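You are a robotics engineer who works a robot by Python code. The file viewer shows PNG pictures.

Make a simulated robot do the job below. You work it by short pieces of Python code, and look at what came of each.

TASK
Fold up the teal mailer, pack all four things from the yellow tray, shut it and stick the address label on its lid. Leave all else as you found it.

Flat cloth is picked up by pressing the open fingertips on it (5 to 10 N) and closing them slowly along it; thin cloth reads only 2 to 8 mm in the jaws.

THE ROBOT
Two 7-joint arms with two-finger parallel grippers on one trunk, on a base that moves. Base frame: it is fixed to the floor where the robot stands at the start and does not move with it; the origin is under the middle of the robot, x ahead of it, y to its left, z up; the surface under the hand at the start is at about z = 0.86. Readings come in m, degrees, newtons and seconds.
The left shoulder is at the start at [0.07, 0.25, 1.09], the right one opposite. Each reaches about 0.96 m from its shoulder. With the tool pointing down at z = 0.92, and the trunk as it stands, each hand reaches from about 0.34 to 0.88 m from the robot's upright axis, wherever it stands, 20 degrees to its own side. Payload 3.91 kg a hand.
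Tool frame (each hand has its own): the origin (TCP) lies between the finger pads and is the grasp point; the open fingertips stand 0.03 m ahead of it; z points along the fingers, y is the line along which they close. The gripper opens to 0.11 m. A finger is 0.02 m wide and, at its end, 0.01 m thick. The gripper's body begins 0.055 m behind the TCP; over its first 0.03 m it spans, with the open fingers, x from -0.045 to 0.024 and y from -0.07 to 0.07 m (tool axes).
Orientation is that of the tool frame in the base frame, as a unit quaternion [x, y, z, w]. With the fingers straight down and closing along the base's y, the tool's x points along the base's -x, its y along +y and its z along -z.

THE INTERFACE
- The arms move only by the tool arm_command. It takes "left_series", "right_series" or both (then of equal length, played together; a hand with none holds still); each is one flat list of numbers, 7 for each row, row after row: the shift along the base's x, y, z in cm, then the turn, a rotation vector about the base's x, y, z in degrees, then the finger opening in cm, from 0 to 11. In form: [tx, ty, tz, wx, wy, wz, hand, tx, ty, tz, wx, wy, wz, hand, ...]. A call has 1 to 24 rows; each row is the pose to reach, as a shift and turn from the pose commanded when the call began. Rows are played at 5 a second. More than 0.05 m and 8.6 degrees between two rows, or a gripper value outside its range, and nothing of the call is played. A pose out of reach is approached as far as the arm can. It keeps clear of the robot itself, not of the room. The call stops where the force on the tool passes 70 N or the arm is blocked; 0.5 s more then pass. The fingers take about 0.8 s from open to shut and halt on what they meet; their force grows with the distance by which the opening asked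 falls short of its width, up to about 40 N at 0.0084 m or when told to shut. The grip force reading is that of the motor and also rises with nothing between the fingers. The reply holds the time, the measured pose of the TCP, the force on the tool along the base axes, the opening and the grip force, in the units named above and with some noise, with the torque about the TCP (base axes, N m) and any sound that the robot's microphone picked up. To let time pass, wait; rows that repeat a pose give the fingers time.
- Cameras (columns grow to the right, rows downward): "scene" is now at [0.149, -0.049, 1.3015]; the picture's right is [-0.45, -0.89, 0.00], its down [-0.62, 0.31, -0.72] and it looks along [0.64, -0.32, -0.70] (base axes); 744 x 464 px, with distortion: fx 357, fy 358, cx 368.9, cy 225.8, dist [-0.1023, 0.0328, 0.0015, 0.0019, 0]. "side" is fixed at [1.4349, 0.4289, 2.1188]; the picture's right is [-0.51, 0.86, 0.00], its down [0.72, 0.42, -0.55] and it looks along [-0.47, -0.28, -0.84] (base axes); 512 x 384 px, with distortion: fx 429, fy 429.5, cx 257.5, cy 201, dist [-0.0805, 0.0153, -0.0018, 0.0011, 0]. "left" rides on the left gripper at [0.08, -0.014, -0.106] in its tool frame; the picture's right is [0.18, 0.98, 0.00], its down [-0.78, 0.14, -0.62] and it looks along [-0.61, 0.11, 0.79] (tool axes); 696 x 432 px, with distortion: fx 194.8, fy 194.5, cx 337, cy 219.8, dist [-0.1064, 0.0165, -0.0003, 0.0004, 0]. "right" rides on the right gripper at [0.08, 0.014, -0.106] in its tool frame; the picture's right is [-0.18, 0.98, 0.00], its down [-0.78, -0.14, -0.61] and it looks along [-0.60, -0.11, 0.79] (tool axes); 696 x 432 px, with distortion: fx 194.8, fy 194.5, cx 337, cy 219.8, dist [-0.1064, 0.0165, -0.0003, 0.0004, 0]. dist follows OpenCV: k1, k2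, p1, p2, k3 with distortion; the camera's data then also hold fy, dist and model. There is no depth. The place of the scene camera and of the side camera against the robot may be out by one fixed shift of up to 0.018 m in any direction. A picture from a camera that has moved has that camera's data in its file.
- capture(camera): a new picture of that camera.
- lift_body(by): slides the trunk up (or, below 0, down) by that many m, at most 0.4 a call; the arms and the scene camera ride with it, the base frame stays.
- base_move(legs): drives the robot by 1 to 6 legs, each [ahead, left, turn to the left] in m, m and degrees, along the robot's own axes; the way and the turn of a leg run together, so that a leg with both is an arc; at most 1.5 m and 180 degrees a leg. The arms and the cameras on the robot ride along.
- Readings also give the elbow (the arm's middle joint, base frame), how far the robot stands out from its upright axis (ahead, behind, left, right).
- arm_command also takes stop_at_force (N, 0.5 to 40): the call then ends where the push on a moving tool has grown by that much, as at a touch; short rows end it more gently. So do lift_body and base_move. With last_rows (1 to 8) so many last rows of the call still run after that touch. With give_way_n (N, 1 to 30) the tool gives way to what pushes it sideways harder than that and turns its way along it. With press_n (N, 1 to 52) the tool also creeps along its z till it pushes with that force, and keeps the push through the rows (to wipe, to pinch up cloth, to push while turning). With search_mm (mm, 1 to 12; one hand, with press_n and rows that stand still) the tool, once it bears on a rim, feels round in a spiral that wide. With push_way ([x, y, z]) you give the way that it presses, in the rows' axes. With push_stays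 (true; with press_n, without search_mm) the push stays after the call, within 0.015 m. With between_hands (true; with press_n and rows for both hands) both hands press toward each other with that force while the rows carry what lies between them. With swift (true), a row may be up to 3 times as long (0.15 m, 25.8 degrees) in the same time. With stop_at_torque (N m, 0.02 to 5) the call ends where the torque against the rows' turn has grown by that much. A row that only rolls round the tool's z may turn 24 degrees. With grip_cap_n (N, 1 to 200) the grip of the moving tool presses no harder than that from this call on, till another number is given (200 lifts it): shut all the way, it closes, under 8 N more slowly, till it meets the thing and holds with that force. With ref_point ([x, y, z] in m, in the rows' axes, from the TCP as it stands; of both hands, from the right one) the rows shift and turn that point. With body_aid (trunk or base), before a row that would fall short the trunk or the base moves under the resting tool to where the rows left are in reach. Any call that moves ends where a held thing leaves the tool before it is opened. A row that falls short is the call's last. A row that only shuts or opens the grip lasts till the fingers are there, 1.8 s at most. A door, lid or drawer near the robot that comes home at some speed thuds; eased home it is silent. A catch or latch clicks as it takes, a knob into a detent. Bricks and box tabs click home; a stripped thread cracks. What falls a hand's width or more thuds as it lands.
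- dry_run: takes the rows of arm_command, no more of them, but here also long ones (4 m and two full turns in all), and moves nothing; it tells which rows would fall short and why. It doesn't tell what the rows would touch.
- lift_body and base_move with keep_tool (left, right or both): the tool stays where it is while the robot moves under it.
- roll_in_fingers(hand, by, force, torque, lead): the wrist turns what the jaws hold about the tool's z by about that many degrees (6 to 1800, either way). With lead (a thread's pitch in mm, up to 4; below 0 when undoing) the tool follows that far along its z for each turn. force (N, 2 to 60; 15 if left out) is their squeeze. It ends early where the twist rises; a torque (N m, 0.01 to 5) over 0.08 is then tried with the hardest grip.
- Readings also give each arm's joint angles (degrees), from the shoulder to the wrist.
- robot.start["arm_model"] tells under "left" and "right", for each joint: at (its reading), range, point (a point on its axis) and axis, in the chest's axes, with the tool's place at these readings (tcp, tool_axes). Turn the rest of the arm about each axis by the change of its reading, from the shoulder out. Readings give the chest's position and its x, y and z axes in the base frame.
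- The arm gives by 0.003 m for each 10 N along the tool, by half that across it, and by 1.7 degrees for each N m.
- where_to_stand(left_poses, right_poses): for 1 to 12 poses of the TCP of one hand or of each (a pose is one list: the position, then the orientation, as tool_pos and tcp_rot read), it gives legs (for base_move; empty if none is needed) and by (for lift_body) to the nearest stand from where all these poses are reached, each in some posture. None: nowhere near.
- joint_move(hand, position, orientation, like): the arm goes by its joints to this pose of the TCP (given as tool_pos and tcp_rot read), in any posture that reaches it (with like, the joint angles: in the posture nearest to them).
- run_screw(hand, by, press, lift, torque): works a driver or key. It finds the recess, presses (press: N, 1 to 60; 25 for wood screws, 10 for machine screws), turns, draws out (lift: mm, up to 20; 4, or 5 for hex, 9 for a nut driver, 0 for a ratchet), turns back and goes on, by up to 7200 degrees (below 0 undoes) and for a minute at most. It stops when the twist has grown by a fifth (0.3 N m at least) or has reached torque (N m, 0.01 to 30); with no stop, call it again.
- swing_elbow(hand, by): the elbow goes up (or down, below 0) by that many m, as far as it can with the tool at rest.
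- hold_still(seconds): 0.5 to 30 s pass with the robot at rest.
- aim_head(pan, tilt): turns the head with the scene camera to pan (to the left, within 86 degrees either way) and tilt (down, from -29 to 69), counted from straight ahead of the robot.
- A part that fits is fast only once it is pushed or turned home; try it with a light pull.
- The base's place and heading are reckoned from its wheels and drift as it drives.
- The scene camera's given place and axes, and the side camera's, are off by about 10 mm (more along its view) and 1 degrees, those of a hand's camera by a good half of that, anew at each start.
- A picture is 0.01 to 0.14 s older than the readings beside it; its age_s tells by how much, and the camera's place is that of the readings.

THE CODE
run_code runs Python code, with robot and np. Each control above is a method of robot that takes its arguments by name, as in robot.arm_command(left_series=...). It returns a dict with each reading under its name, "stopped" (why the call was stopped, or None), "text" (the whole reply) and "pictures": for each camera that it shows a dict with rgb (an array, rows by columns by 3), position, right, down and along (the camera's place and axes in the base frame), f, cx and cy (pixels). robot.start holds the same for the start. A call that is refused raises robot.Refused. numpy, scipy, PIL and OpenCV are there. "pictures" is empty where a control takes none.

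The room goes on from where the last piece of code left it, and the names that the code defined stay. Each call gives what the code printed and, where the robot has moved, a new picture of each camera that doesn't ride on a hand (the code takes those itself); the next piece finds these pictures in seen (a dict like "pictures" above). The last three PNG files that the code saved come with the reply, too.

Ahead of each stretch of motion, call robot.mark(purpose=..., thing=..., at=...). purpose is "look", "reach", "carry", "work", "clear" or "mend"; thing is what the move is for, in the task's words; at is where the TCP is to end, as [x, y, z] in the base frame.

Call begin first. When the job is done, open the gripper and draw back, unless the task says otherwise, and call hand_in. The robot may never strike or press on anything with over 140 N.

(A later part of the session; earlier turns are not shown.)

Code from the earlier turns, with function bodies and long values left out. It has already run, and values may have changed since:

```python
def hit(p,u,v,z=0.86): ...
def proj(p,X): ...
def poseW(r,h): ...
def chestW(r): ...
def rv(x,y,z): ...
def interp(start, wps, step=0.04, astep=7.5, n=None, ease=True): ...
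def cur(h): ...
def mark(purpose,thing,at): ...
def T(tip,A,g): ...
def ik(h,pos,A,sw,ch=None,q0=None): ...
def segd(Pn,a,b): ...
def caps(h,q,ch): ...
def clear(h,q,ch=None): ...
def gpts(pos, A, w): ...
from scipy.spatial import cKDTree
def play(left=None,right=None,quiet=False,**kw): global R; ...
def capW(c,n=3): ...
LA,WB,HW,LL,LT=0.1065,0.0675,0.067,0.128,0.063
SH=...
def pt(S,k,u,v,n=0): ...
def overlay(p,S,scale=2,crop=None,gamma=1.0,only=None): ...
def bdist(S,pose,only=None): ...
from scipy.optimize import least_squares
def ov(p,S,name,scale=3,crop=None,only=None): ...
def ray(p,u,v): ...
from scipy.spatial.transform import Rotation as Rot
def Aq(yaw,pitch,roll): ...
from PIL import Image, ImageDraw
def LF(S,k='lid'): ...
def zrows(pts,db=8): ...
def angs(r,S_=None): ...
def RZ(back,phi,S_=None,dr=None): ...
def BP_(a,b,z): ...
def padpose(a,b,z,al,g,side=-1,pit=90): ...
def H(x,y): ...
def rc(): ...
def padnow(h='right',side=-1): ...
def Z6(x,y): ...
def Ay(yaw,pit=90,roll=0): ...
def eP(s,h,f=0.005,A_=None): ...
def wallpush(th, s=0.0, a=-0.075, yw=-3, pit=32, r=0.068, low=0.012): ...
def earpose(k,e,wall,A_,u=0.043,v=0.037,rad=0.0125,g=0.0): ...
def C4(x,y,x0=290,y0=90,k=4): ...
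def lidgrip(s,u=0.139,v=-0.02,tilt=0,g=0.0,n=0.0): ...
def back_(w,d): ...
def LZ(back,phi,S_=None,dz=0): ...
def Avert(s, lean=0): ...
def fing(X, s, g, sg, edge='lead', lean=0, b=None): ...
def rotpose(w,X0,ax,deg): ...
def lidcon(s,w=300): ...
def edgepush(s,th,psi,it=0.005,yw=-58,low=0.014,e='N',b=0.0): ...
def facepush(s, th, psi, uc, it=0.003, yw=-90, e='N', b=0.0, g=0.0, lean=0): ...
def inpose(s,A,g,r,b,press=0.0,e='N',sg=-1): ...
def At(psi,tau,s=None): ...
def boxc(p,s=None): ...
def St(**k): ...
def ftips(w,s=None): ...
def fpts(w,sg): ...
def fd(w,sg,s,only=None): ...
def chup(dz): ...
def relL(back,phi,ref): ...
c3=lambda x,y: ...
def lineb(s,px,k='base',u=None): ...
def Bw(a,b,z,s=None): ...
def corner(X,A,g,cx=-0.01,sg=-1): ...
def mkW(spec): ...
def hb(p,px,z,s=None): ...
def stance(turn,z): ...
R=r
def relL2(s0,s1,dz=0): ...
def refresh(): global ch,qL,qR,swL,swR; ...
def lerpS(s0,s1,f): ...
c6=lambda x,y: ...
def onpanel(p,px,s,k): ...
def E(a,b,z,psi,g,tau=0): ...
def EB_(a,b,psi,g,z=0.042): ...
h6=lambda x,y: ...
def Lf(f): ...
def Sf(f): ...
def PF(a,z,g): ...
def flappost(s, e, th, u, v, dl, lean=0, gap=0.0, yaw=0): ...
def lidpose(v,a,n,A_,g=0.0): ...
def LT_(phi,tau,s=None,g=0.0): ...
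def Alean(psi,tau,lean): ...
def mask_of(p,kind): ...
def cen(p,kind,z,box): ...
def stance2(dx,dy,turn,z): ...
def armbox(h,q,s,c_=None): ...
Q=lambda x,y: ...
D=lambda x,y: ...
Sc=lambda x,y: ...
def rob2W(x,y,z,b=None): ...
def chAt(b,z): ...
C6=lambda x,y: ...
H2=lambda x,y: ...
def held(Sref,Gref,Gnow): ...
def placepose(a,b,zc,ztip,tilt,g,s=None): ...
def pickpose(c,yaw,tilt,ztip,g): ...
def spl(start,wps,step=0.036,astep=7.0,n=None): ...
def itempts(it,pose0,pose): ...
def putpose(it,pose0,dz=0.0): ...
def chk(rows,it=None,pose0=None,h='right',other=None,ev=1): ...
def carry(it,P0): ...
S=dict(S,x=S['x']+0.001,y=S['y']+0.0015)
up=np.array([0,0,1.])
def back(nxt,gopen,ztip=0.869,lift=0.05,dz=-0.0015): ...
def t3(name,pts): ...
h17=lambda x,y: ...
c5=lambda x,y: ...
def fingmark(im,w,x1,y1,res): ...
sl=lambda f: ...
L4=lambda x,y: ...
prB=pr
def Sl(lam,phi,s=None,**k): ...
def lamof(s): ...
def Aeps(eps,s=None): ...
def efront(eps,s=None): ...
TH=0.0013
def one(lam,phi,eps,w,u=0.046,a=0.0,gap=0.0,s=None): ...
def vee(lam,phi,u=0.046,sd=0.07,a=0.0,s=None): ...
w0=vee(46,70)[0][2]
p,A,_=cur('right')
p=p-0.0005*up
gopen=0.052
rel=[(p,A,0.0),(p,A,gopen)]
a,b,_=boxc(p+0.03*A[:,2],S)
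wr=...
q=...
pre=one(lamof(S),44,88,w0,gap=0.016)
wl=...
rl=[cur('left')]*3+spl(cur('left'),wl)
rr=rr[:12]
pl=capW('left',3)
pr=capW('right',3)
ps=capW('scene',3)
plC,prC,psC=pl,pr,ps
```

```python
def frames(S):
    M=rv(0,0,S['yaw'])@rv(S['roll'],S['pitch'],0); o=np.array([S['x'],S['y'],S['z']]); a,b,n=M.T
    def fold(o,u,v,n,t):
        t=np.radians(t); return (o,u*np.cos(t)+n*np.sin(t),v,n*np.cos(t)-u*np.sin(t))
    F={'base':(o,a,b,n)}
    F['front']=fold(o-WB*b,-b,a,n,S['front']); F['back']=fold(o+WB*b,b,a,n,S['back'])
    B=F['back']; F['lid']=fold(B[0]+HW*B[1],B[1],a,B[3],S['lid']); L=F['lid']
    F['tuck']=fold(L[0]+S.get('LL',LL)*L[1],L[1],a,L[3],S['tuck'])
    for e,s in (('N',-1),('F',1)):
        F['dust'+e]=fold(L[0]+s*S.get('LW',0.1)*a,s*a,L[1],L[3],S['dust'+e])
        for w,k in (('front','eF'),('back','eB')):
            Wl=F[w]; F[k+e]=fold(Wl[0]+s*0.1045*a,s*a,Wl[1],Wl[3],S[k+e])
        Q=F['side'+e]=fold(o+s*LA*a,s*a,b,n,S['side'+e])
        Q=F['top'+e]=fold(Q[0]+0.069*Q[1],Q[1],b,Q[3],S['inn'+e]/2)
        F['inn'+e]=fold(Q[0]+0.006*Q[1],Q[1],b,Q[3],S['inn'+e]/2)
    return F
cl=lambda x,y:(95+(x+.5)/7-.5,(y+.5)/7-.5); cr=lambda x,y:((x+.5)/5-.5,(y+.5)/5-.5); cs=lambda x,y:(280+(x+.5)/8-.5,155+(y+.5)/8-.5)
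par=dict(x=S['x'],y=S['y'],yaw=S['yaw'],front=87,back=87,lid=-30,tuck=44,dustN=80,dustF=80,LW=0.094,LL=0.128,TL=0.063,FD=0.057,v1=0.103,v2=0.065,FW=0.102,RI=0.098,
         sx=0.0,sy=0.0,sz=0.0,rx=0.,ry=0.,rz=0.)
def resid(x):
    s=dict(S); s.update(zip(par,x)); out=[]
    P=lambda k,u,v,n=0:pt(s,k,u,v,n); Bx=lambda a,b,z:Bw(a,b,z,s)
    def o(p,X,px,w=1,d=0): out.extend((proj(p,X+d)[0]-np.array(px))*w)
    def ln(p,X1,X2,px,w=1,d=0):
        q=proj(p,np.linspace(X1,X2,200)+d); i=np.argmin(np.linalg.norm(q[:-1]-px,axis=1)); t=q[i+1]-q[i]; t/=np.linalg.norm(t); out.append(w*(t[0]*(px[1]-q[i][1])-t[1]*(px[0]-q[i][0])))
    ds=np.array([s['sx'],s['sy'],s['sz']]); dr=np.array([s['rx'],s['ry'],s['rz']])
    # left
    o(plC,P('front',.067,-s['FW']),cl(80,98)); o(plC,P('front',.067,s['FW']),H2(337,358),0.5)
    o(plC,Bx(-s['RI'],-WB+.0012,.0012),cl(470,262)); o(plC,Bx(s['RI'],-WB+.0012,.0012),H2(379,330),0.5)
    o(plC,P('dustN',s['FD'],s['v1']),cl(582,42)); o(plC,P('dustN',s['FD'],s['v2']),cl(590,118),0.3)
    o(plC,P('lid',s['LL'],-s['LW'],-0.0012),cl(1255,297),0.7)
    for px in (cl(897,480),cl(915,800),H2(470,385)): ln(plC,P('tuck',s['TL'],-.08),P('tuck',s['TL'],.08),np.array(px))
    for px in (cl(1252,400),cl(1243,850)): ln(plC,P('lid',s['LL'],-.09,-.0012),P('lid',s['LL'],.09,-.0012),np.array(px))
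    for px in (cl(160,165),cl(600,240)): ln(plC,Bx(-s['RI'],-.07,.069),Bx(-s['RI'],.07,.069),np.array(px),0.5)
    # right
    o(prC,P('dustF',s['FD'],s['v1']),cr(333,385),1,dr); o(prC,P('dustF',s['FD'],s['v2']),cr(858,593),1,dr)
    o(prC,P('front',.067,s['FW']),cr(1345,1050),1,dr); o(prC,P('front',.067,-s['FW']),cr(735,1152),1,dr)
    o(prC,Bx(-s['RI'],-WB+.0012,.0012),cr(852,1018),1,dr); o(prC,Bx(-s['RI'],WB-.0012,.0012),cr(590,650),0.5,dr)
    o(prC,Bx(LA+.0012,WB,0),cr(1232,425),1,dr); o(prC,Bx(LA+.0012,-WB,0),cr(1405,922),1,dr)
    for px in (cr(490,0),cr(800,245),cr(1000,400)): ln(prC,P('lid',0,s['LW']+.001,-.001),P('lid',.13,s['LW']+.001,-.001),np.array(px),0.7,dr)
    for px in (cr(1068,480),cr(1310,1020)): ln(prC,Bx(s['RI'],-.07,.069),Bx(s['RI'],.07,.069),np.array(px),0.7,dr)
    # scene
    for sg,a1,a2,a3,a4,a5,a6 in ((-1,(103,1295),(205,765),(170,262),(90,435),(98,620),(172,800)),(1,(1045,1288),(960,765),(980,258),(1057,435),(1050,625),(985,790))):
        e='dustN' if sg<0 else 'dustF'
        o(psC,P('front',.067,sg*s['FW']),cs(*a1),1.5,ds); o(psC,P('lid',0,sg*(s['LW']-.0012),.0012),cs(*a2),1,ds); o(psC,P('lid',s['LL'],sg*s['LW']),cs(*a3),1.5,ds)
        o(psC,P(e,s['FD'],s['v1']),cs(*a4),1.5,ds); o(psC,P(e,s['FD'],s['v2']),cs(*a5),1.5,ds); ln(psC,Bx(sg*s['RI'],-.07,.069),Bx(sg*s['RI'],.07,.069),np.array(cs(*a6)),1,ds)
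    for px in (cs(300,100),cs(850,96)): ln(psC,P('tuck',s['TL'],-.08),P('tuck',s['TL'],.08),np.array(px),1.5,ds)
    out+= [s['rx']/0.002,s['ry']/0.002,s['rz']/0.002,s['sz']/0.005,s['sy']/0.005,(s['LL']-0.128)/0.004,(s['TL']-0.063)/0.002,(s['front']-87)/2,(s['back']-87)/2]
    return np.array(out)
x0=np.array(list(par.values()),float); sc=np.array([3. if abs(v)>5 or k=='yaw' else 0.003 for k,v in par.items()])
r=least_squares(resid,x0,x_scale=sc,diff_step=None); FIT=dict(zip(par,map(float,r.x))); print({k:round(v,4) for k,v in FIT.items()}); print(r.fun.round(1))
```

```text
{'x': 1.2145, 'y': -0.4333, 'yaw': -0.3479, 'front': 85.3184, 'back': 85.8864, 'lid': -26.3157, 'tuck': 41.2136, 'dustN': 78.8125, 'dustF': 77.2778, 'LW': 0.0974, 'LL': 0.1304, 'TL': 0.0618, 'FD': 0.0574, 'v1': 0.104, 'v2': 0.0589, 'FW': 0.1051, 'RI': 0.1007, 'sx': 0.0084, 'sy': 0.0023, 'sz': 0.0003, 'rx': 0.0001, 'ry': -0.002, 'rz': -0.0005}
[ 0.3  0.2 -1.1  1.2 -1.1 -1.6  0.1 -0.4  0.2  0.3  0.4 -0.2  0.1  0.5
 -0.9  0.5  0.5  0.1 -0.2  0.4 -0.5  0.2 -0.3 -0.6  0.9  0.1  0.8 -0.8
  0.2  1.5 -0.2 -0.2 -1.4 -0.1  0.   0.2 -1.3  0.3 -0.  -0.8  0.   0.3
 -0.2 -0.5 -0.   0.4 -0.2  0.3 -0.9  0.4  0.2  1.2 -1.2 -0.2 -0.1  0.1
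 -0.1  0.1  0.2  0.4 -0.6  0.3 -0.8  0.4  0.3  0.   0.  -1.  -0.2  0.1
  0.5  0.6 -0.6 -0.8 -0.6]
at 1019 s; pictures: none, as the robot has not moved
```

```python
S=dict(S,**{k:FIT[k] for k in ('x','y','yaw','front','back','lid','tuck','dustN','dustF','LW','LL')}); LL=0.130; S['LL']=LL
def onplane(p,px,s,k,n=0.0,d=0):
    o,U,V,N=frames(s)[k]; o=o+n*N+d; rr_=ray(p,*px); c=np.array(p['position']); X=c+rr_*((o-c)@N)/(rr_@N); return np.array([(X-o)@U,(X-o)@V])
dr=np.array([FIT['rx'],FIT['ry'],FIT['rz']])
cb=lambda x,y:(60+(x+.5)/6-.5,(y+.5)/6-.5)
PN=[onplane(prB,cb(*q),S,'dustN',0.0012,dr) for q in [(415,350),(395,530),(300,685),(75,860)]]
print('N close',np.round(PN,4), 'roll end',boxc(hit(prB,*cb(520,597),0.930),S),boxc(hit(prB,*cb(428,620),0.930),S),'hinge',boxc(pt(S,'lid',0,0),S))
print('N far',np.round([onplane(prC,cr(*q),S,'dustN',0.0012,dr) for q in [(283,675),(268,715),(232,750),(170,782),(80,812)]],4))
print('F',np.round([onplane(prC,cr(*q),S,'dustF',-0.0012,dr) for q in [(1022,415),(1030,470),(1022,510),(985,550),(925,580),(865,592)]],4))
for q in PN: print(np.degrees(np.arctan2(q[0],q[1])).round(1),np.hypot(*q).round(4))
Image.fromarray(overlay(prC,None,14,(175,65,235,130),gamma=0.6)).save('h.png')
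```

```text
N close [[-0.0003  0.0044]
 [ 0.0087  0.0056]
 [ 0.0176  0.0097]
 [ 0.0274  0.0174]] roll end [-0.0997  0.0623  0.0688] [-0.1061  0.0628  0.0688] hinge [-0.      0.0723  0.0668]
N far [[0.0033 0.0027]
 [0.0126 0.0055]
 [0.0215 0.0105]
 [0.0301 0.0179]
 [0.0384 0.0266]]
F [[0.001  0.0053]
 [0.0142 0.009 ]
 [0.0254 0.016 ]
 [0.039  0.0301]
 [0.0506 0.0462]
 [0.057  0.0583]]
-4.4 0.0044
57.4 0.0104
61.1 0.0201
57.6 0.0325
at 1019 s; pictures: h.png
```

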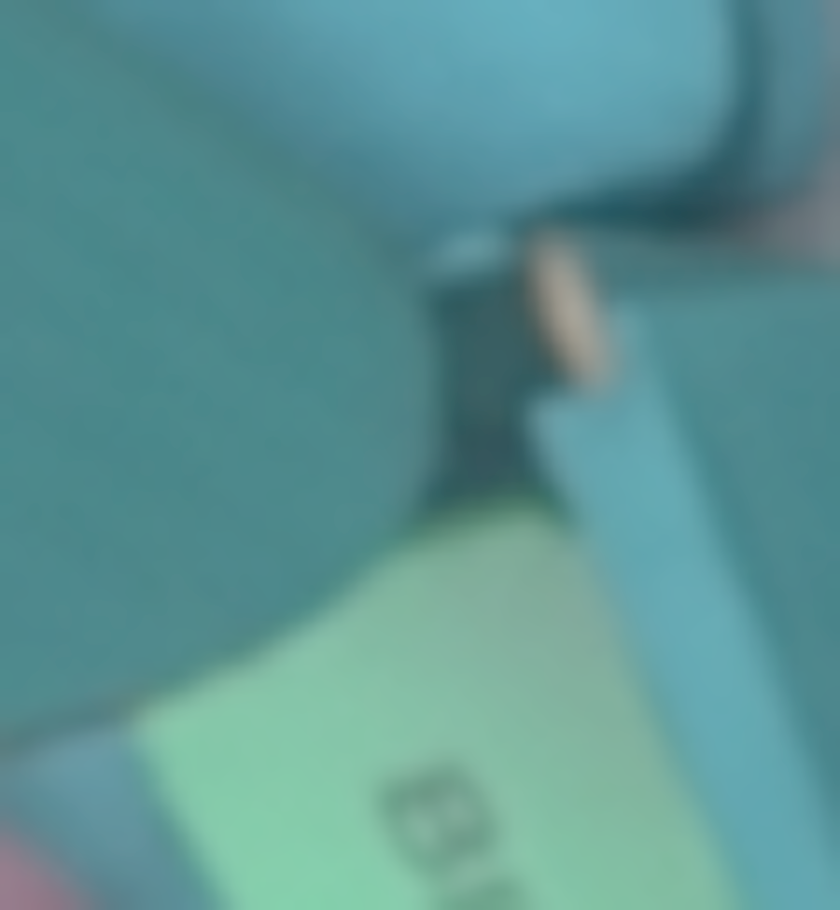

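```python
SH['dus']=[(0,0.004),(0.0095,0.0055),(0.019,0.010),(0.0285,0.0175),(0.038,0.028),(0.0475,0.042),(0.057,0.059),(0.057,0.104),(0,0.122)]
SH['lid']=[(0,-0.0974),(LL,-0.0974),(LL,0.0974),(0,0.0974)]
SH['tuck']=[(0,-0.0915),(0.047,-0.0915),(0.058,-0.087),(0.062,-0.077),(0.062,0.077),(0.058,0.087),(0.047,0.0915),(0,0.0915)]
U0=0.044; wv,ev=vee(46,70,u=U0); w0=wv[2]; print(lamof(S),w0,ev)
KL=[lamof(S),110,95,80,70,58,46]; KP=[S['tuck'],45,51,58,62,66,70]; KE=[88,89,92,97,101,105,ev]
def ph1(lam,s=None,**k): return one(lam,np.interp(-lam,-np.array(KL),KP),np.interp(-lam,-np.array(KL),KE),w0,u=U0,s=s,**k)
rows=interp(cur('left'),[ph1(KL[0],gap=0.002)],n=2)+[ph1(l) for l in (118,114,109,103.5,98,92.5,87.5,83.5,81)]
print(np.array([r_[0] for r_ in rows]))
mark('work','mailer lid',vee(25,101,u=U0)[0][0])
play(left=rows)
pl=capW('left',3); pr=capW('right',3); ps=capW('scene',3)
Sn=Sl(81,57.5)
Image.fromarray(overlay(pl,Sn,2,gamma=0.8)).save('hl.png'); Image.fromarray(overlay(pr,Sn,4,(0,0,300,250),gamma=0.7)).save('h.png'); ov(ps,None,'s.png',5,(260,130,450,340))
```

```text
120.42927208450584 0.09603953845996256 109.93301625236577
[[ 1.2133 -0.2371  1.1258]
 [ 1.2156 -0.245   1.1258]
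 [ 1.2156 -0.2547  1.1273]
 [ 1.2155 -0.2676  1.1295]
 [ 1.2154 -0.2839  1.1307]
 [ 1.2153 -0.3016  1.1296]
 [ 1.2152 -0.3191  1.1265]
 [ 1.2151 -0.3362  1.1209]
 [ 1.215  -0.351   1.1138]
 [ 1.2149 -0.3624  1.1069]
 [ 1.2149 -0.3692  1.1022]]
t 1021.9 stopped: None
  left tcp [ 1.2135 -0.3692  1.1023] tip [ 1.2134 -0.3727  1.0725] z [-0.   -0.12 -0.99] F [-0.2  1.2  1.2] T [-0.06 -0.02  0.04] w 0.0974 gf 0.1 
     elbow [ 0.87 -0.49  1.35] [93.7, 20.0, -100.4, 90.9, 99.5, -83.1, -19.7]
  >> left joints allow a turn about the tool's z of: [150.0, -210.0]
at 1022 s; pictures: scene, side, hl.png, h.png, s.png
```

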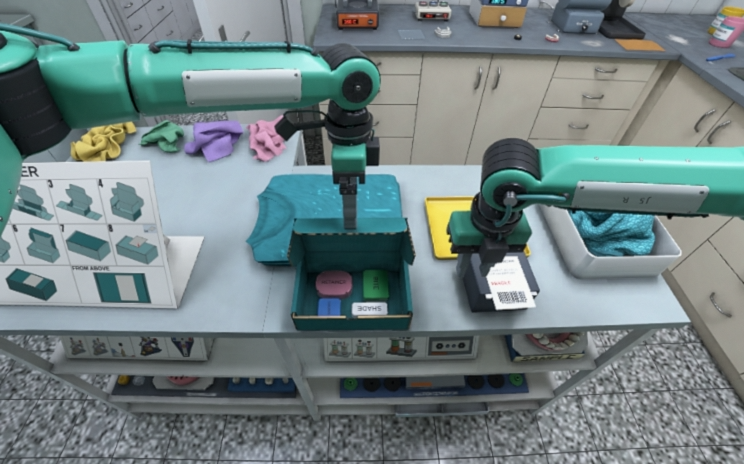

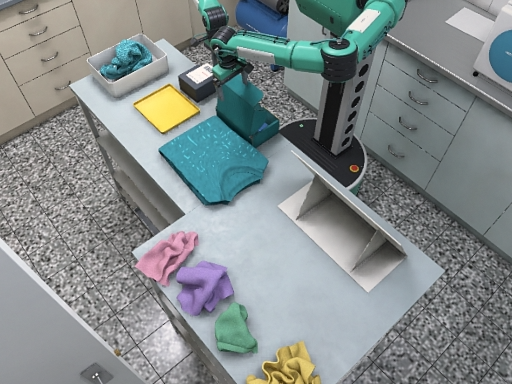

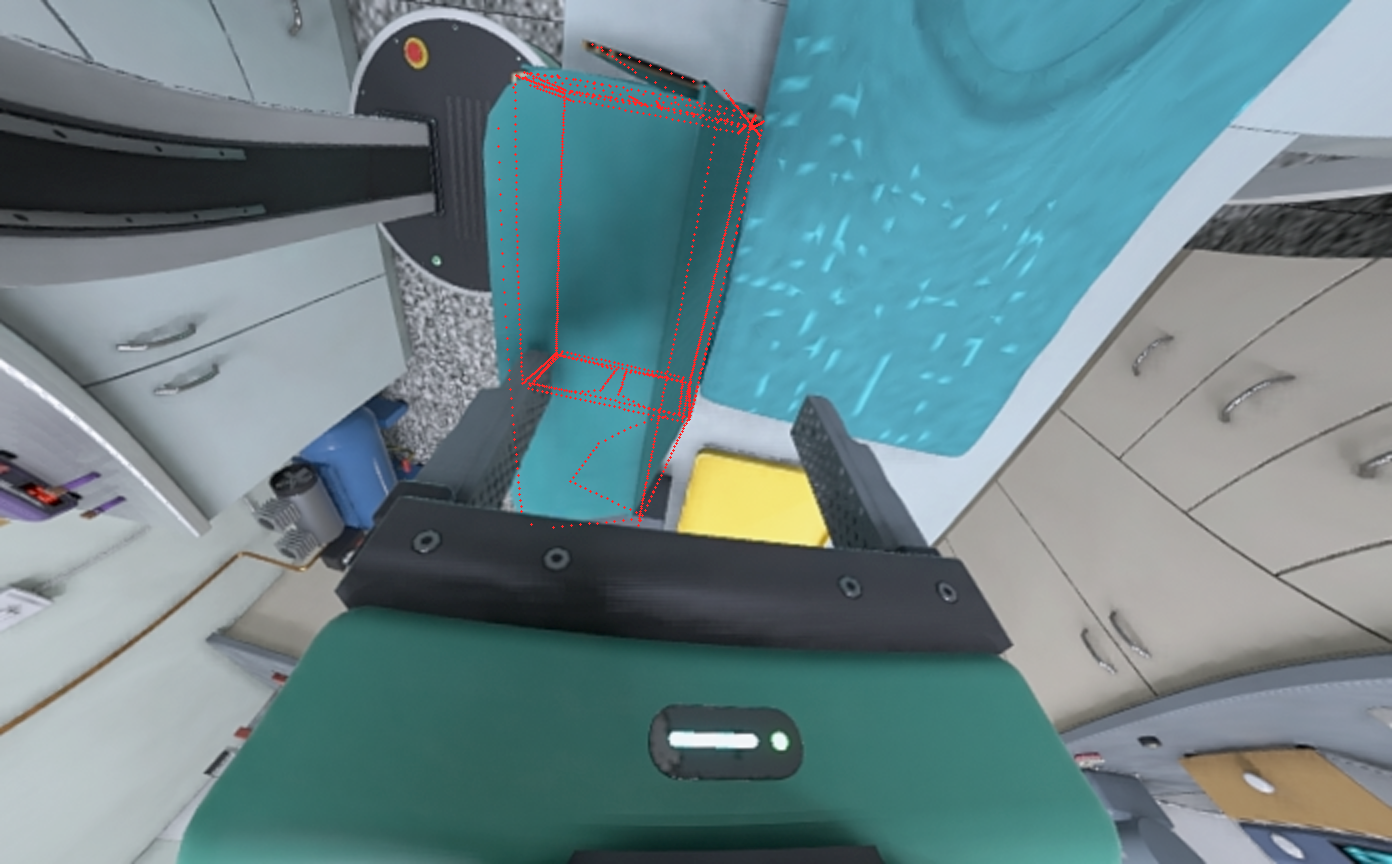

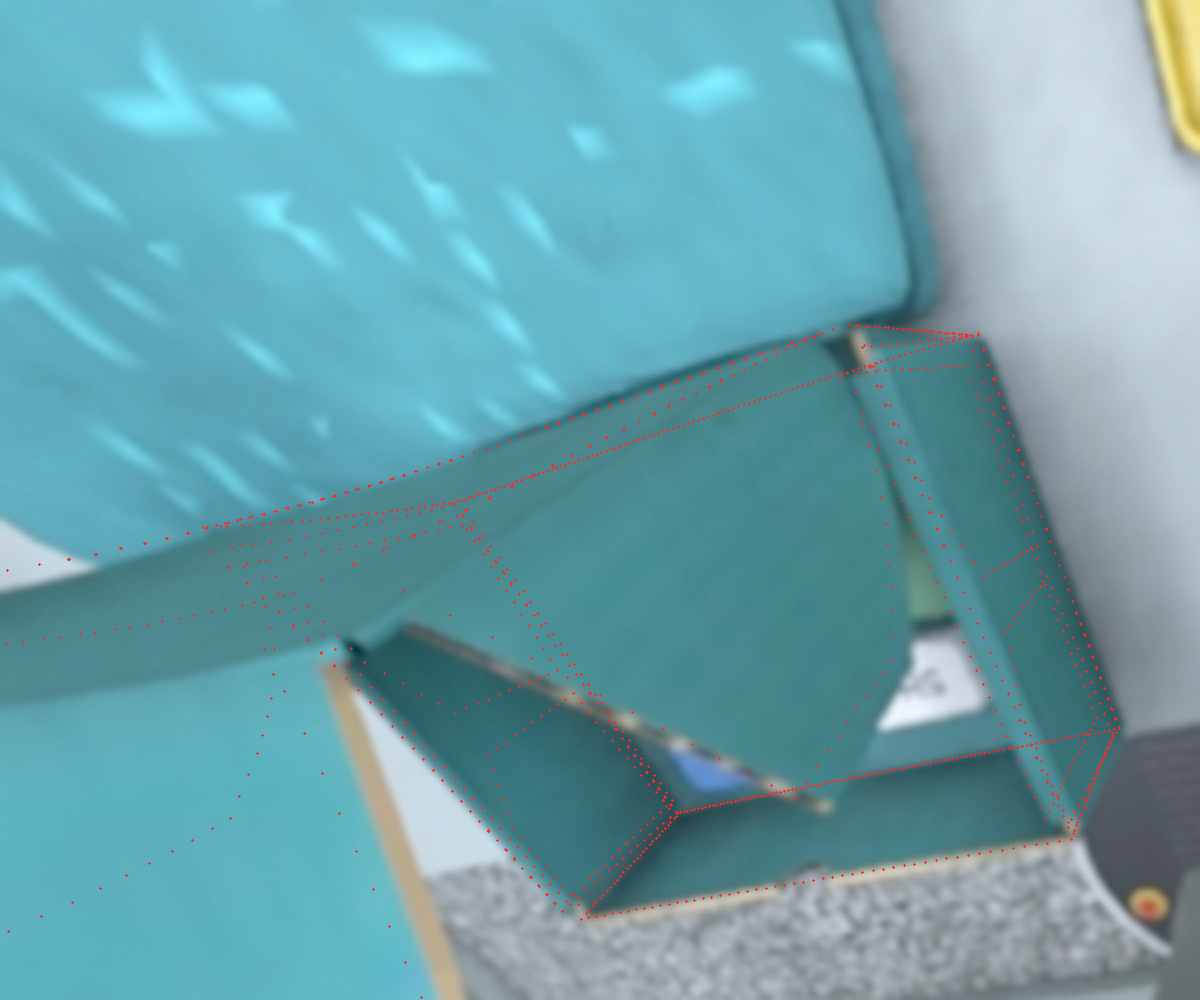

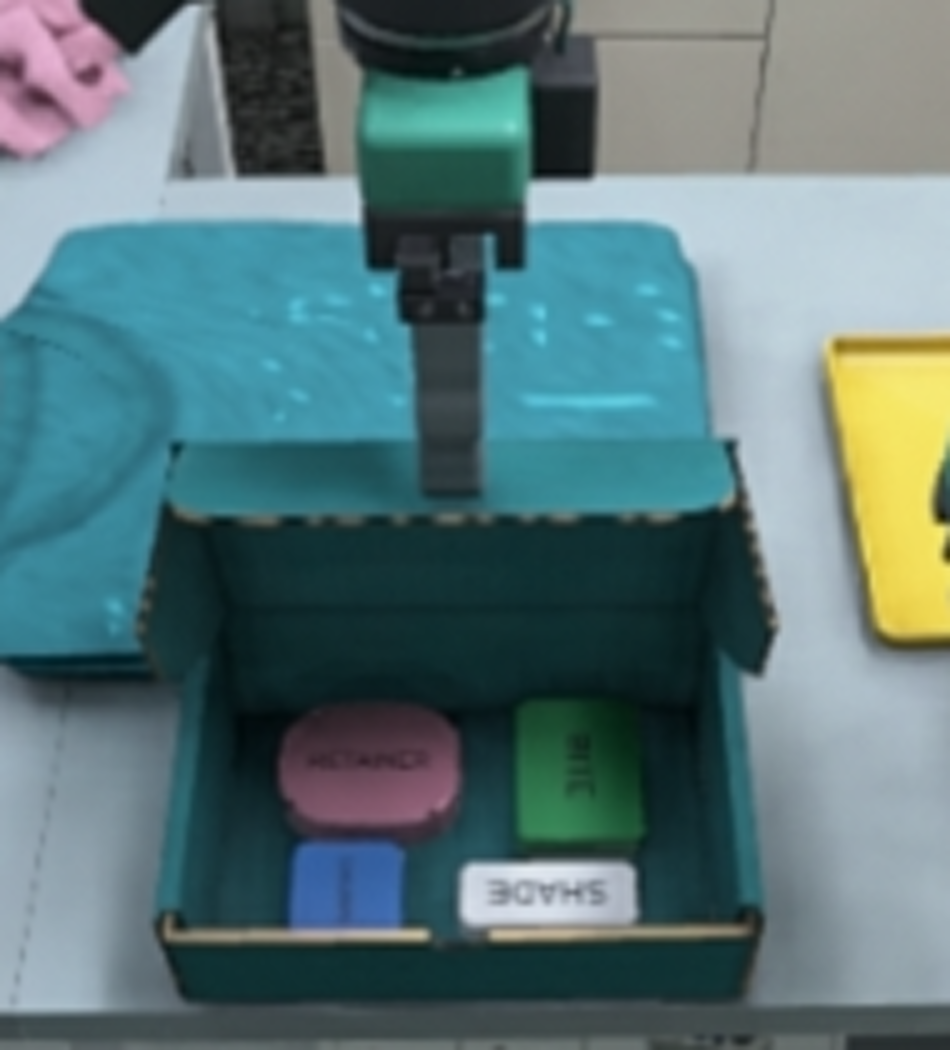

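```python
rows=[ph1(l) for l in (79,76.5,74,71.5,69,66,63,60,58)]
play(left=rows)
pl=capW('left',3); pr=capW('right',3); ps=capW('scene',3)
Sn=Sl(57,65)
Image.fromarray(overlay(pl,Sn,4,(180,0,480,280),gamma=0.8)).save('hl.png'); Image.fromarray(overlay(pr,None,5,(60,50,300,270),gamma=0.7)).save('h.png'); Image.fromarray(overlay(ps,None,8,(275,215,430,340),gamma=0.65)).save('s.png')
```

```text
t 1023.9 stopped: None
  left tcp [ 1.2129 -0.4201  1.051 ] tip [ 1.2128 -0.4278  1.022 ] z [-0.   -0.26 -0.97] F [0.5 1.  2.5] T [-0.11  0.01  0.07] w 0.0959 gf 0.0 
     elbow [ 0.87 -0.49  1.32] [89.1, 20.6, -102.3, 94.1, 102.7, -81.8, -18.4]
  >> left joints allow a turn about the tool's z of: [150.0, -210.0]
at 1024 s; pictures: scene, side, hl.png, h.png, s.png
```

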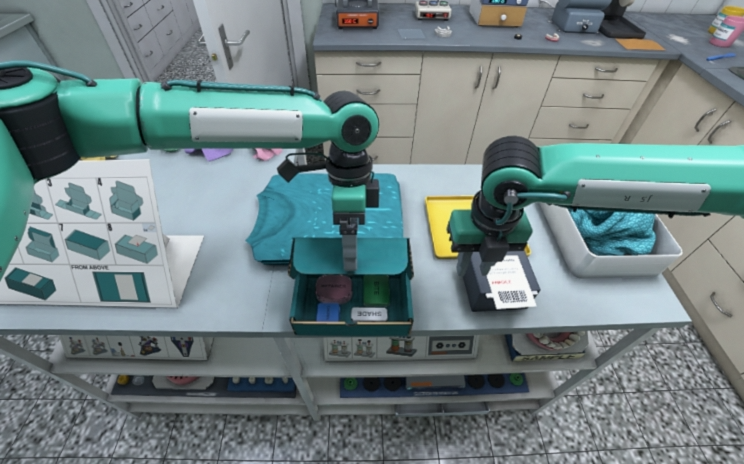

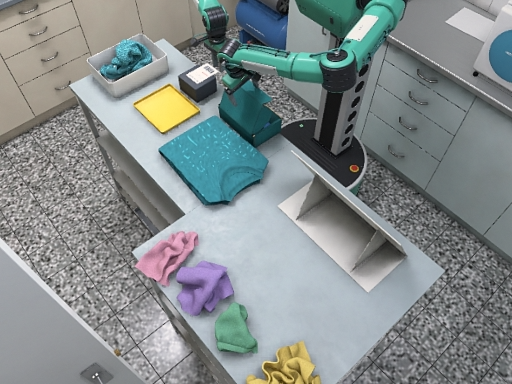

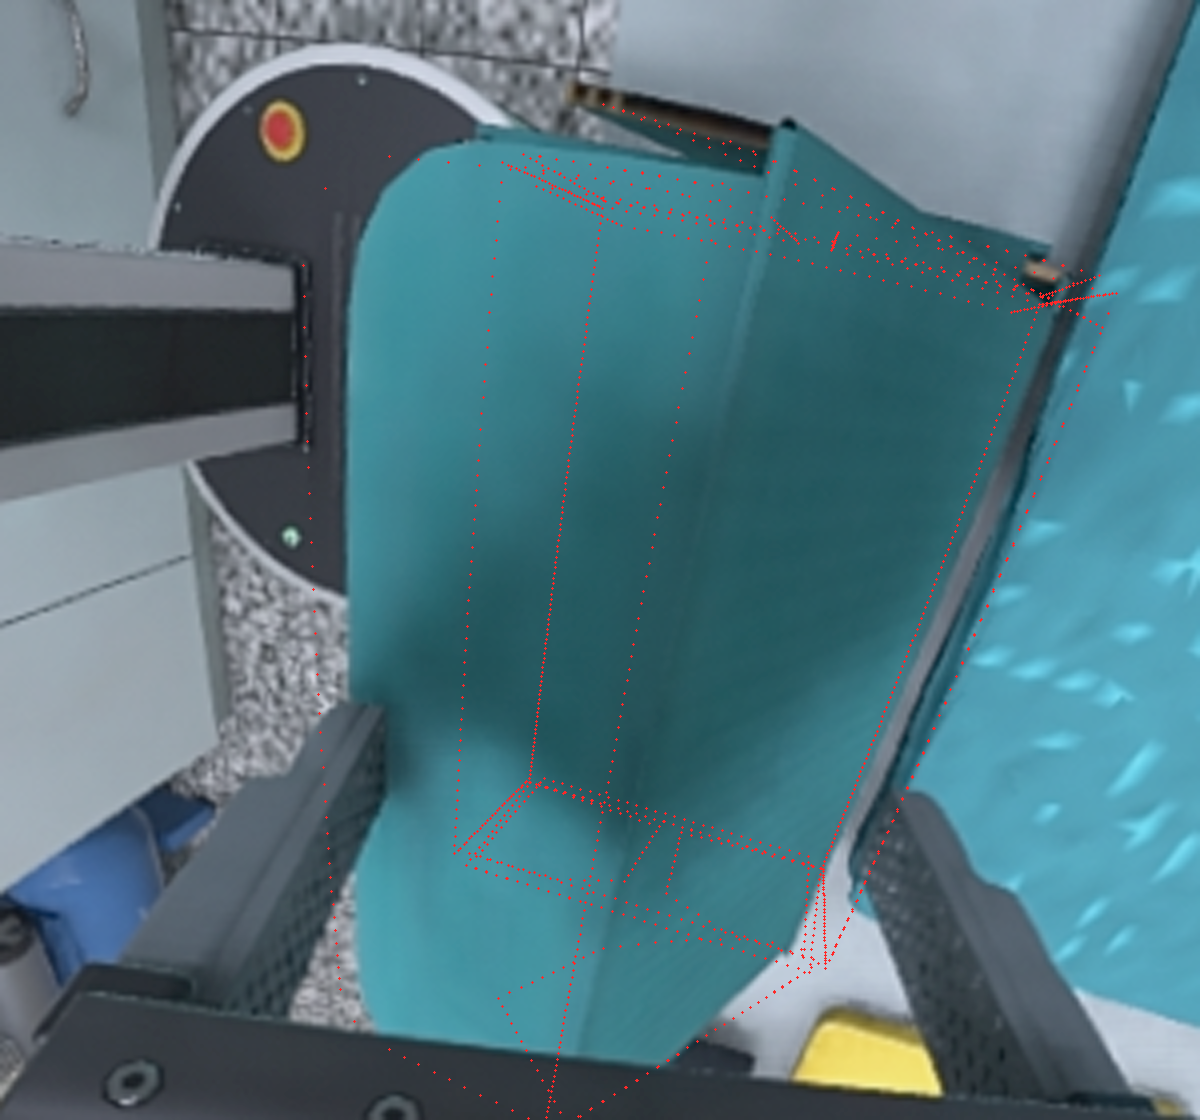

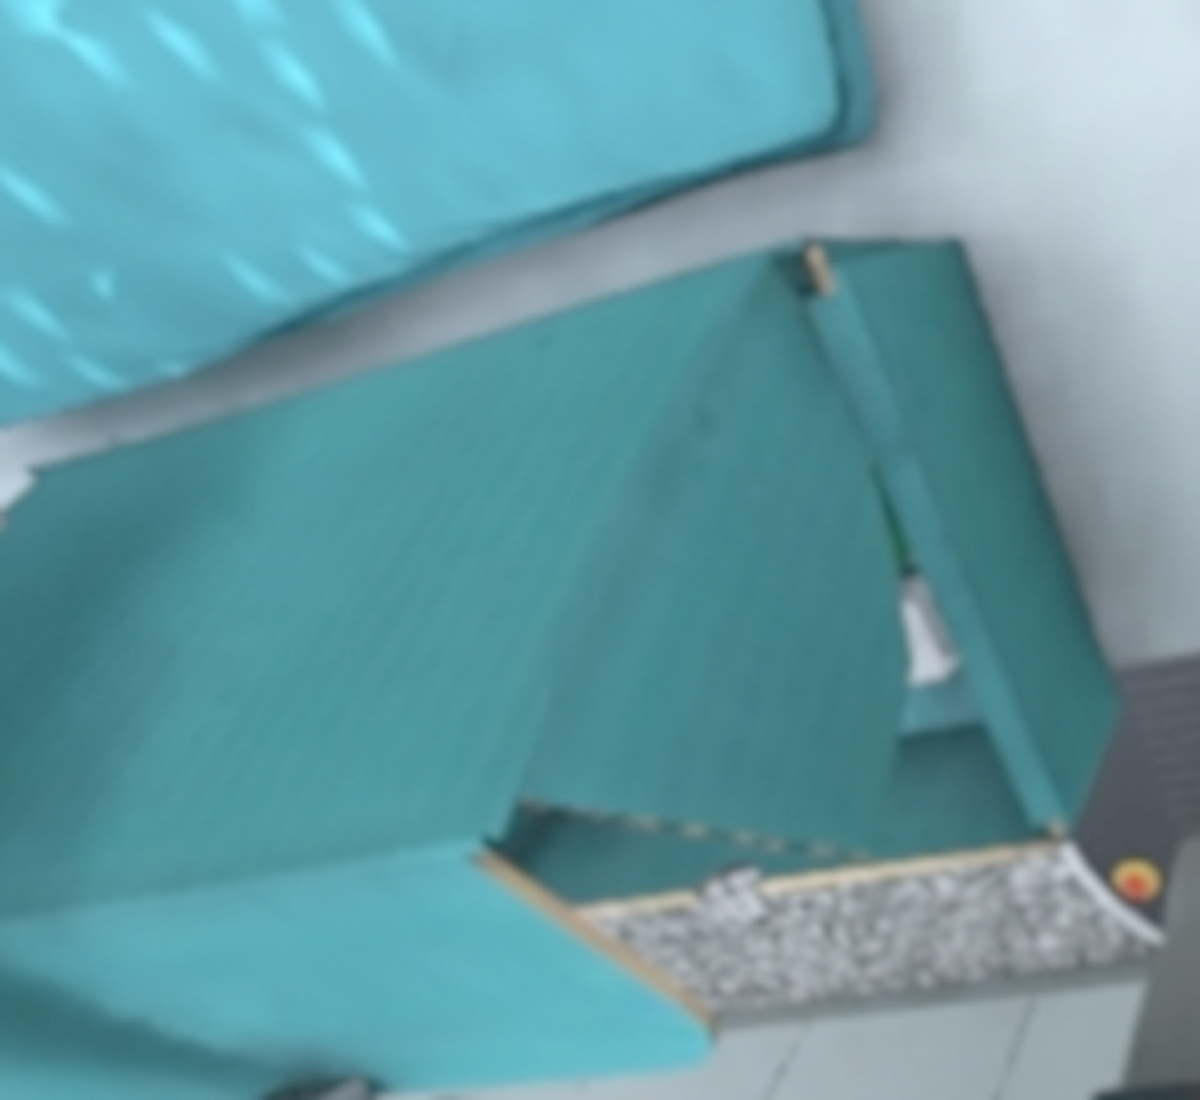

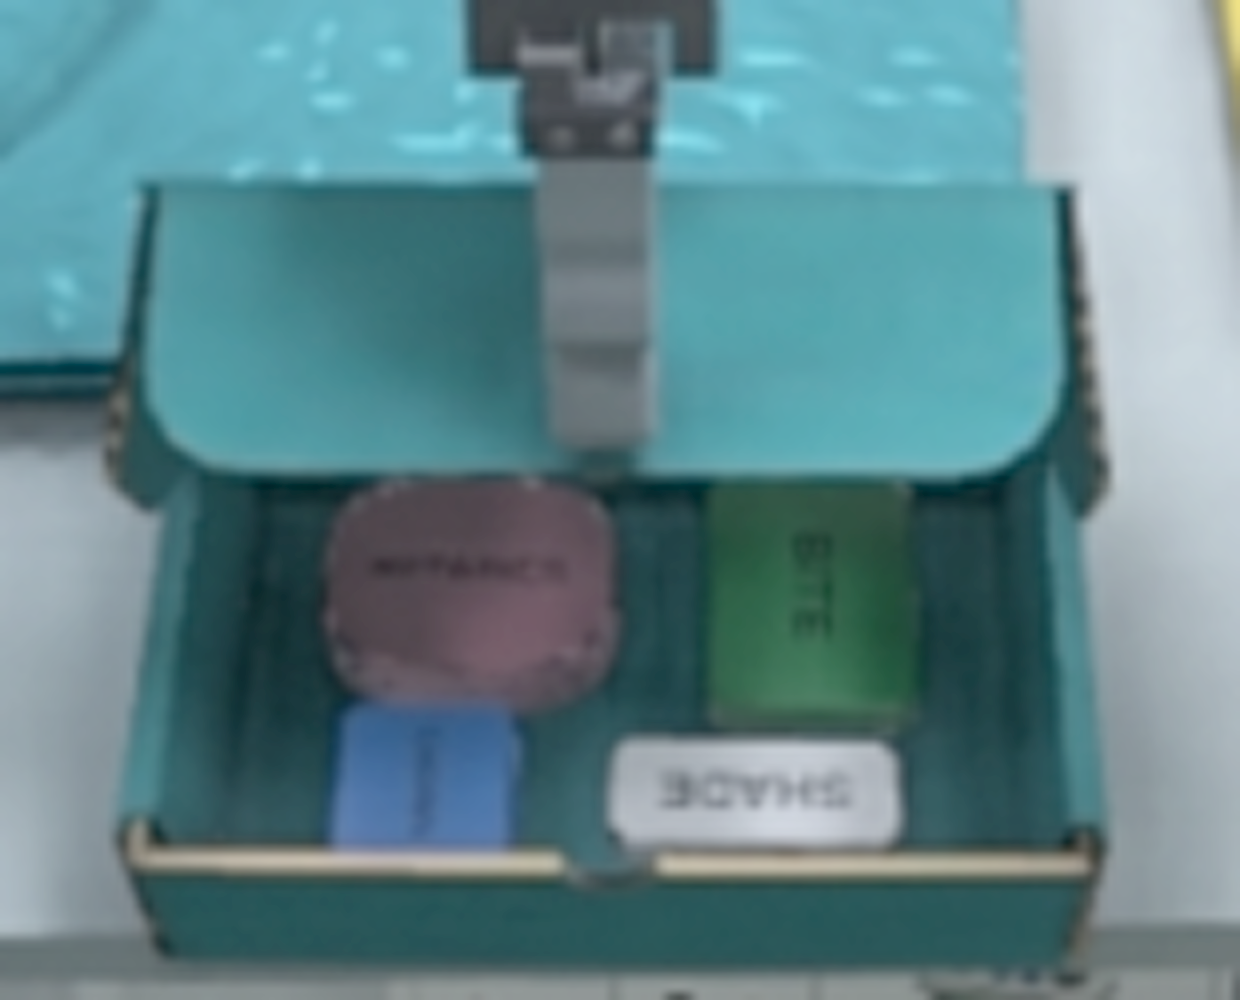

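```python
plD,prD,psD=pl,pr,ps
cl=lambda x,y:(180+(x+.5)/4-.5,(y+.5)/4-.5); cr=lambda x,y:(60+(x+.5)/5-.5,50+(y+.5)/5-.5); cs=lambda x,y:(275+(x+.5)/8-.5,215+(y+.5)/8-.5)
ds=np.array([FIT['sx'],FIT['sy'],FIT['sz']]); FW=0.1051; RI=0.1007; TL=0.062; LW=0.0974
def fit3(S0,keys,fn,pri={}):
    def f(x):
        s=dict(S0); s.update(zip(keys,x)); out=[]
        def o(p,X,px,w=1,d=0): out.extend((proj(p,X+d)[0]-np.array(px))*w)
        def ln(p,X1,X2,px,w=1,d=0):
            px=np.array(px); q=proj(p,np.linspace(X1,X2,200)+d); i=np.argmin(np.linalg.norm(q[:-1]-px,axis=1)); t=q[i+1]-q[i]; t/=np.linalg.norm(t); out.append(w*(t[0]*(px[1]-q[i][1])-t[1]*(px[0]-q[i][0])))
        fn(s,lambda k,u,v,n=0:pt(s,k,u,v,n),o,ln)
        for k,sg in pri.items(): out.append((s[k]-S0[k])/sg)
        return np.array(out)
    x0=np.array([float(S0[k]) for k in keys]); r=least_squares(f,x0,x_scale=np.array([0.003 if k in 'xyz' else 2. for k in keys]))
    s=dict(S0); s.update(zip(keys,map(float,r.x))); print({k:round(s[k],4) for k in keys},'lam',round(lamof(s),1)); print(r.fun.round(1)); return s
def fn(s,P,o,ln):
    o(plD,P('dustN',.0574,.104),cl(572,90)); o(plD,P('lid',LL,-LW,-.0012),cl(790,125),.7); o(plD,P('back',.067,-FW),cl(1066,275),.7)
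    for px in (cl(352,330),cl(350,650)): ln(plD,P('tuck',TL,-.08,-.0012),P('tuck',TL,.08,-.0012),px)
    for px in (cl(1030,370),cl(850,800)): ln(plD,P('lid',0,-.09,-.001),P('lid',0,.1,-.001),px,.7)
    o(prD,P('front',.067,FW),cr(1062,843),1,dr); o(prD,P('base',LA+.0012,WB,-.0012),cr(960,240),1,dr); o(prD,P('base',LA+.0012,-WB,-.0012),cr(1120,705),1,dr)
    o(prD,P('back',.067,FW),cr(812,243),1,dr); o(prD,P('back',.067,-FW),cr(33,468),.7,dr); o(prD,P('tuck',0.002,.0915),cr(485,853),1,dr); o(prD,P('tuck',0.047,.0915),cr(712,1020),.5,dr)
    o(prD,P('dustF',.0574,.059),cr(910,680),.7,dr); o(prD,P('dustF',.0574,.104),cr(872,857),.7,dr)
    o(psD,P('front',.067,-FW),cs(133,856),1.5,ds); o(psD,P('front',.067,FW),cs(1088,864),1.5,ds); o(psD,P('lid',LL,-LW),cs(143,187),1,ds); o(psD,P('lid',LL,LW),cs(1070,190),1,ds)
    o(psD,P('front',0,-FW),cs(162,955),.7,ds); o(psD,P('front',0,FW),cs(1075,962),.7,ds)
    o(psD,P('dustN',.0574,.104),cs(108,470),1,ds); o(psD,P('dustF',.0574,.104),cs(1106,478),1,ds)
    for px in (cs(300,472),cs(900,477)): ln(psD,P('tuck',TL,-.08),P('tuck',TL,.08),px,1.5,ds)
SD=fit3(Sl(65,72),['x','y','z','yaw','roll','back','front','lid','tuck','dustN','dustF'],fn,pri={'front':1.5,'back':2,'z':0.004})
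print(S['x'],S['y'],S['yaw'])
p,A=poseW(R,'left'); o_,U,V,N=frames(SD)['tuck']; e=p+0.03*A[:,2]+efront(105)*0.048; print('finger inner edge on tuck',(e-o_)@U,(e-o_)@N)
for e in 'NF':
    print(e,[np.round(np.array(frames(SD)['base'][1:])@(pt(SD,'dust'+e,*q,-.0012)-frames(SD)['base'][0]),4).tolist() for q in SH['dus'][1:6]])
```

```text
{'x': 1.2143, 'y': -0.4467, 'z': 0.8606, 'yaw': -1.0819, 'roll': -0.4943, 'back': 85.7149, 'front': 85.6046, 'lid': 28.1952, 'tuck': 82.7809, 'dustN': 80.8236, 'dustF': 80.4954} lam 66.1
[-1.  -0.1  1.6  2.2 -0.2  1.  -0.5 -0.1  0.8  1.4 -0.2  0.6  0.1 -0.4
 -0.1 -0.1 -0.1  0.3  0.7  0.4 -2.1  0.7 -0.1 -0.1  0.2 -2.  -0.7  0.5
 -0.3  0.  -0.7 -0.2 -0.8  0.5 -0.   0.7  1.5  0.5 -1.7  0.4 -0.8  1.3
  0.2  1.1 -1.5 -1.3  0.2 -0.1 -0.2]
1.2144993570070848 -0.4332544542076501 -0.34786477817325256
finger inner edge on tuck 0.05027181366906921 -0.0024929077667347793
N [[-0.1001, 0.0619, 0.0681], [-0.1016, 0.0515, 0.0684], [-0.1031, 0.0399, 0.0715], [-0.1046, 0.027, 0.0773], [-0.1061, 0.0128, 0.0863]]
F [[0.1001, 0.0619, 0.0681], [0.1017, 0.0515, 0.0684], [0.1033, 0.0399, 0.0715], [0.1048, 0.0271, 0.0773], [0.1064, 0.0128, 0.0863]]
at 1024 s; pictures: none, as the robot has not moved
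```

```python
SD=fit3(dict(SD,z=0.8612,roll=0),['x','y','yaw','back','front','lid','tuck','dustN','dustF'],fn,pri={'front':1.5,'back':2})
S=dict(SD); LAM=lamof(S); M0=rv(0,0,S['yaw'])
def tipc(pose,sg):
    p,A,w=pose; return np.array([p+0.03*A[:,2]+A[:,0]*x+A[:,1]*sg*(w/2+y) for x in (-.0095,.0095) for y in (0,.009)])
def gapto(pose,sg,s,k):
    o,U,V,N=frames(s)[k]; C=tipc(pose,sg); d=-(C-o)@N-TH; i=d.argmin(); return d[i],(C[i]-o)@U,(C[i]-o)@V
def rgrip(lam,ang_=89,g1=0.0,s=None):
    st=Sl(lam,45,s,dustF=ang_); Pl=pt(st,'lid',0.102,0.068,-TH); Pf=pt(st,'dustF',0.036,0.088,-TH)
    y=(Pf-Pl)/np.linalg.norm(Pf-Pl); Qh=Rot.from_rotvec(M0[:,0]*np.radians(66-lam)).as_matrix()
    zz=-Qh@M0@np.array([0.67,0,0.74]); zz-=y*(zz@y); zz/=np.linalg.norm(zz); A=np.c_[np.cross(y,zz),y,zz]
    c0=(Pl+Pf)/2+0.006*A[:,0]; w_=np.linalg.norm(Pf-Pl)
    def f(x):
        po=T(x[:3],A,x[3]); return np.r_[(gapto(po,-1,st,'lid')[0]-g1)*100,gapto(po,1,st,'dustF')[0]*100,x[:3]-c0,x[3]-w_]
    x=least_squares(f,np.r_[c0,w_]).x; return T(x[:3],A,x[3])
ql=np.array(R['left_joint angles']); q=None
def armgap(ql,qr):
    CL=caps('left',ql,chestW(R)); CR=caps('right',qr,chestW(R)); return round(min(segd(np.linspace(c[0],c[1],10),d[0],d[1])-c[2]-d[2] for c in CL for d in CR),3)
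for lam in (LAM,58,52,46):
    w=rgrip(lam); st=Sl(lam,45,dustF=89); q,e=ik('right',w[0],w[1],5,q0=q)
    print(round(lam,1),boxc(w[0],S),w[1][:,0].round(2),w[1][:,2].round(2),round(w[2],4),np.round(gapto(w,-1,st,'lid'),4),np.round(gapto(w,1,st,'dustF'),4),q.round(0),round(e,2),armgap(ql,q),
          round(cKDTree(gpts(*cur('left'))).query(gpts(*w))[0].min(),3),bdist(st,w,['topF','sideF','tuck'])[0])
```

```text
{'x': 1.2146, 'y': -0.4467, 'yaw': -1.0985, 'back': 84.9493, 'front': 86.1141, 'lid': 28.6772, 'tuck': 83.4416, 'dustN': 80.6746, 'dustF': 80.4812} lam 66.4
[-1.4 -0.2  1.1  2.4  0.1  1.3 -0.4 -0.   1.2  1.6 -0.   0.6  0.  -0.3
  0.  -0.  -0.5  0.1 -0.2  0.3 -2.6  1.7 -0.1 -0.   0.1 -1.8 -0.7  0.9
 -0.1  0.  -0.5 -0.2 -0.7  0.2  0.2  0.4  1.6  0.5 -1.6  0.4 -0.8  1.1
  0.5  0.8 -1.4 -1.2  0.3 -0.4]
66.4 [0.1073 0.0262 0.1676] [ 0.43  0.82 -0.38] [-0.67  0.   -0.74] 0.0516 [-0.      0.1045  0.0674] [-0.      0.0367  0.0902] [  79.   46. -100.  108.  -77.   40.   84.] 0.0 0.039 0.038 0.011
58 [0.1073 0.0121 0.1596] [ 0.43  0.86 -0.26] [-0.67  0.11 -0.74] 0.0516 [-0.      0.1045  0.0674] [-0.      0.0367  0.0902] [  77.   48. -101.  114.  -92.   34.   91.] 0.0 0.041 0.038 0.011
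52 [0.1073 0.0027 0.1527] [ 0.43  0.89 -0.16] [-0.66  0.19 -0.72] 0.0516 [-0.      0.1045  0.0674] [-0.      0.0367  0.0902] [  75.   49. -101.  117. -105.   31.   98.] 0.0 0.044 0.039 0.011
46 [ 0.1073 -0.0059  0.1449] [ 0.43  0.9  -0.07] [-0.66  0.26 -0.7 ] 0.0516 [-0.      0.1045  0.0674] [-0.      0.0367  0.0902] [  74.   50. -102.  120. -120.   29.  106.] 0.0 0.049 0.045 0.011
at 1024 s; pictures: none, as the robot has not moved
```

```python
gR=rgrip(LAM,89,0.0008); preR=(gR[0]-0.035*gR[1][:,2],gR[1],gR[2]+0.014)
p,A,_=cur('right')
Am=Rot.from_rotvec(Rot.from_matrix(gR[1]@A.T).as_rotvec()*0.6).as_matrix()@A
rr=spl(cur('right'),[T(Bw(0.17,0.012,0.172),Am,0.06),preR])
st=dict(S)
for w in rr:
    q,e=ik('right',w[0],w[1],5); print(boxc(w[0]+0.03*w[1][:,2],S),q.round(0),bdist(st,w)[0],armgap(ql,q))
if min(bdist(st,w)[0] for w in rr)>0.006:
    mark('reach','right lid flap',gR[0])
    play(right=rr)
    pr=capW('right',3); ps=capW('scene',3); Image.fromarray(overlay(pr,S,2,gamma=0.8)).save('h.png'); Image.fromarray(overlay(ps,None,5,(260,160,480,345),gamma=0.7)).save('s.png')
```

```text
[ 0.2031 -0.0099  0.1455] [  85.   46. -100.  117.  -98.   78.   73.] 0.061 0.068
[ 0.1991 -0.0056  0.1532] [  85.   47. -100.  116.  -95.   74.   73.] 0.059 0.07
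[ 0.1938 -0.0014  0.1599] [ 86.  48. -99. 115. -91.  71.  74.] 0.053 0.073
[0.1874 0.0027 0.1653] [ 86.  49. -99. 114. -88.  68.  74.] 0.047 0.077
[0.18   0.0068 0.1693] [ 86.  50. -99. 113. -85.  64.  75.] 0.041 0.079
[0.1721 0.0109 0.1717] [ 85.  51. -99. 112. -82.  61.  76.] 0.033 0.082
[0.1625 0.015  0.1727] [ 84.  51. -98. 112. -79.  57.  76.] 0.025 0.083
[0.1484 0.0189 0.1733] [ 83.  51. -98. 111. -77.  53.  78.] 0.019 0.079
[0.1313 0.0228 0.1732] [ 82.  50. -98. 110. -75.  48.  80.] 0.013 0.072
[0.1173 0.0256 0.1723] [ 81.  49. -99. 110. -74.  44.  81.] 0.015 0.065
[0.1106 0.0269 0.1716] [ 81.  49. -99. 110. -73.  43.  82.] 0.017 0.062
t 1027.1 stopped: None
  right tcp [ 1.3463 -0.4228  1.0538] tip [ 1.3263 -0.4227  1.0314] z [-0.67  0.   -0.75] F [ 0.3 -0.2  0.1] T [-0.01 -0.    0.  ] w 0.0656 gf 0.0 
     elbow [ 1.78 -0.62  1.25] [73.6, 49.6, -89.8, 110.4, -78.3, 47.4, 84.1]
  >> right joints allow a turn about the tool's z of: [90.0, -250.0]
at 1027 s; pictures: scene, side, h.png, s.png
```

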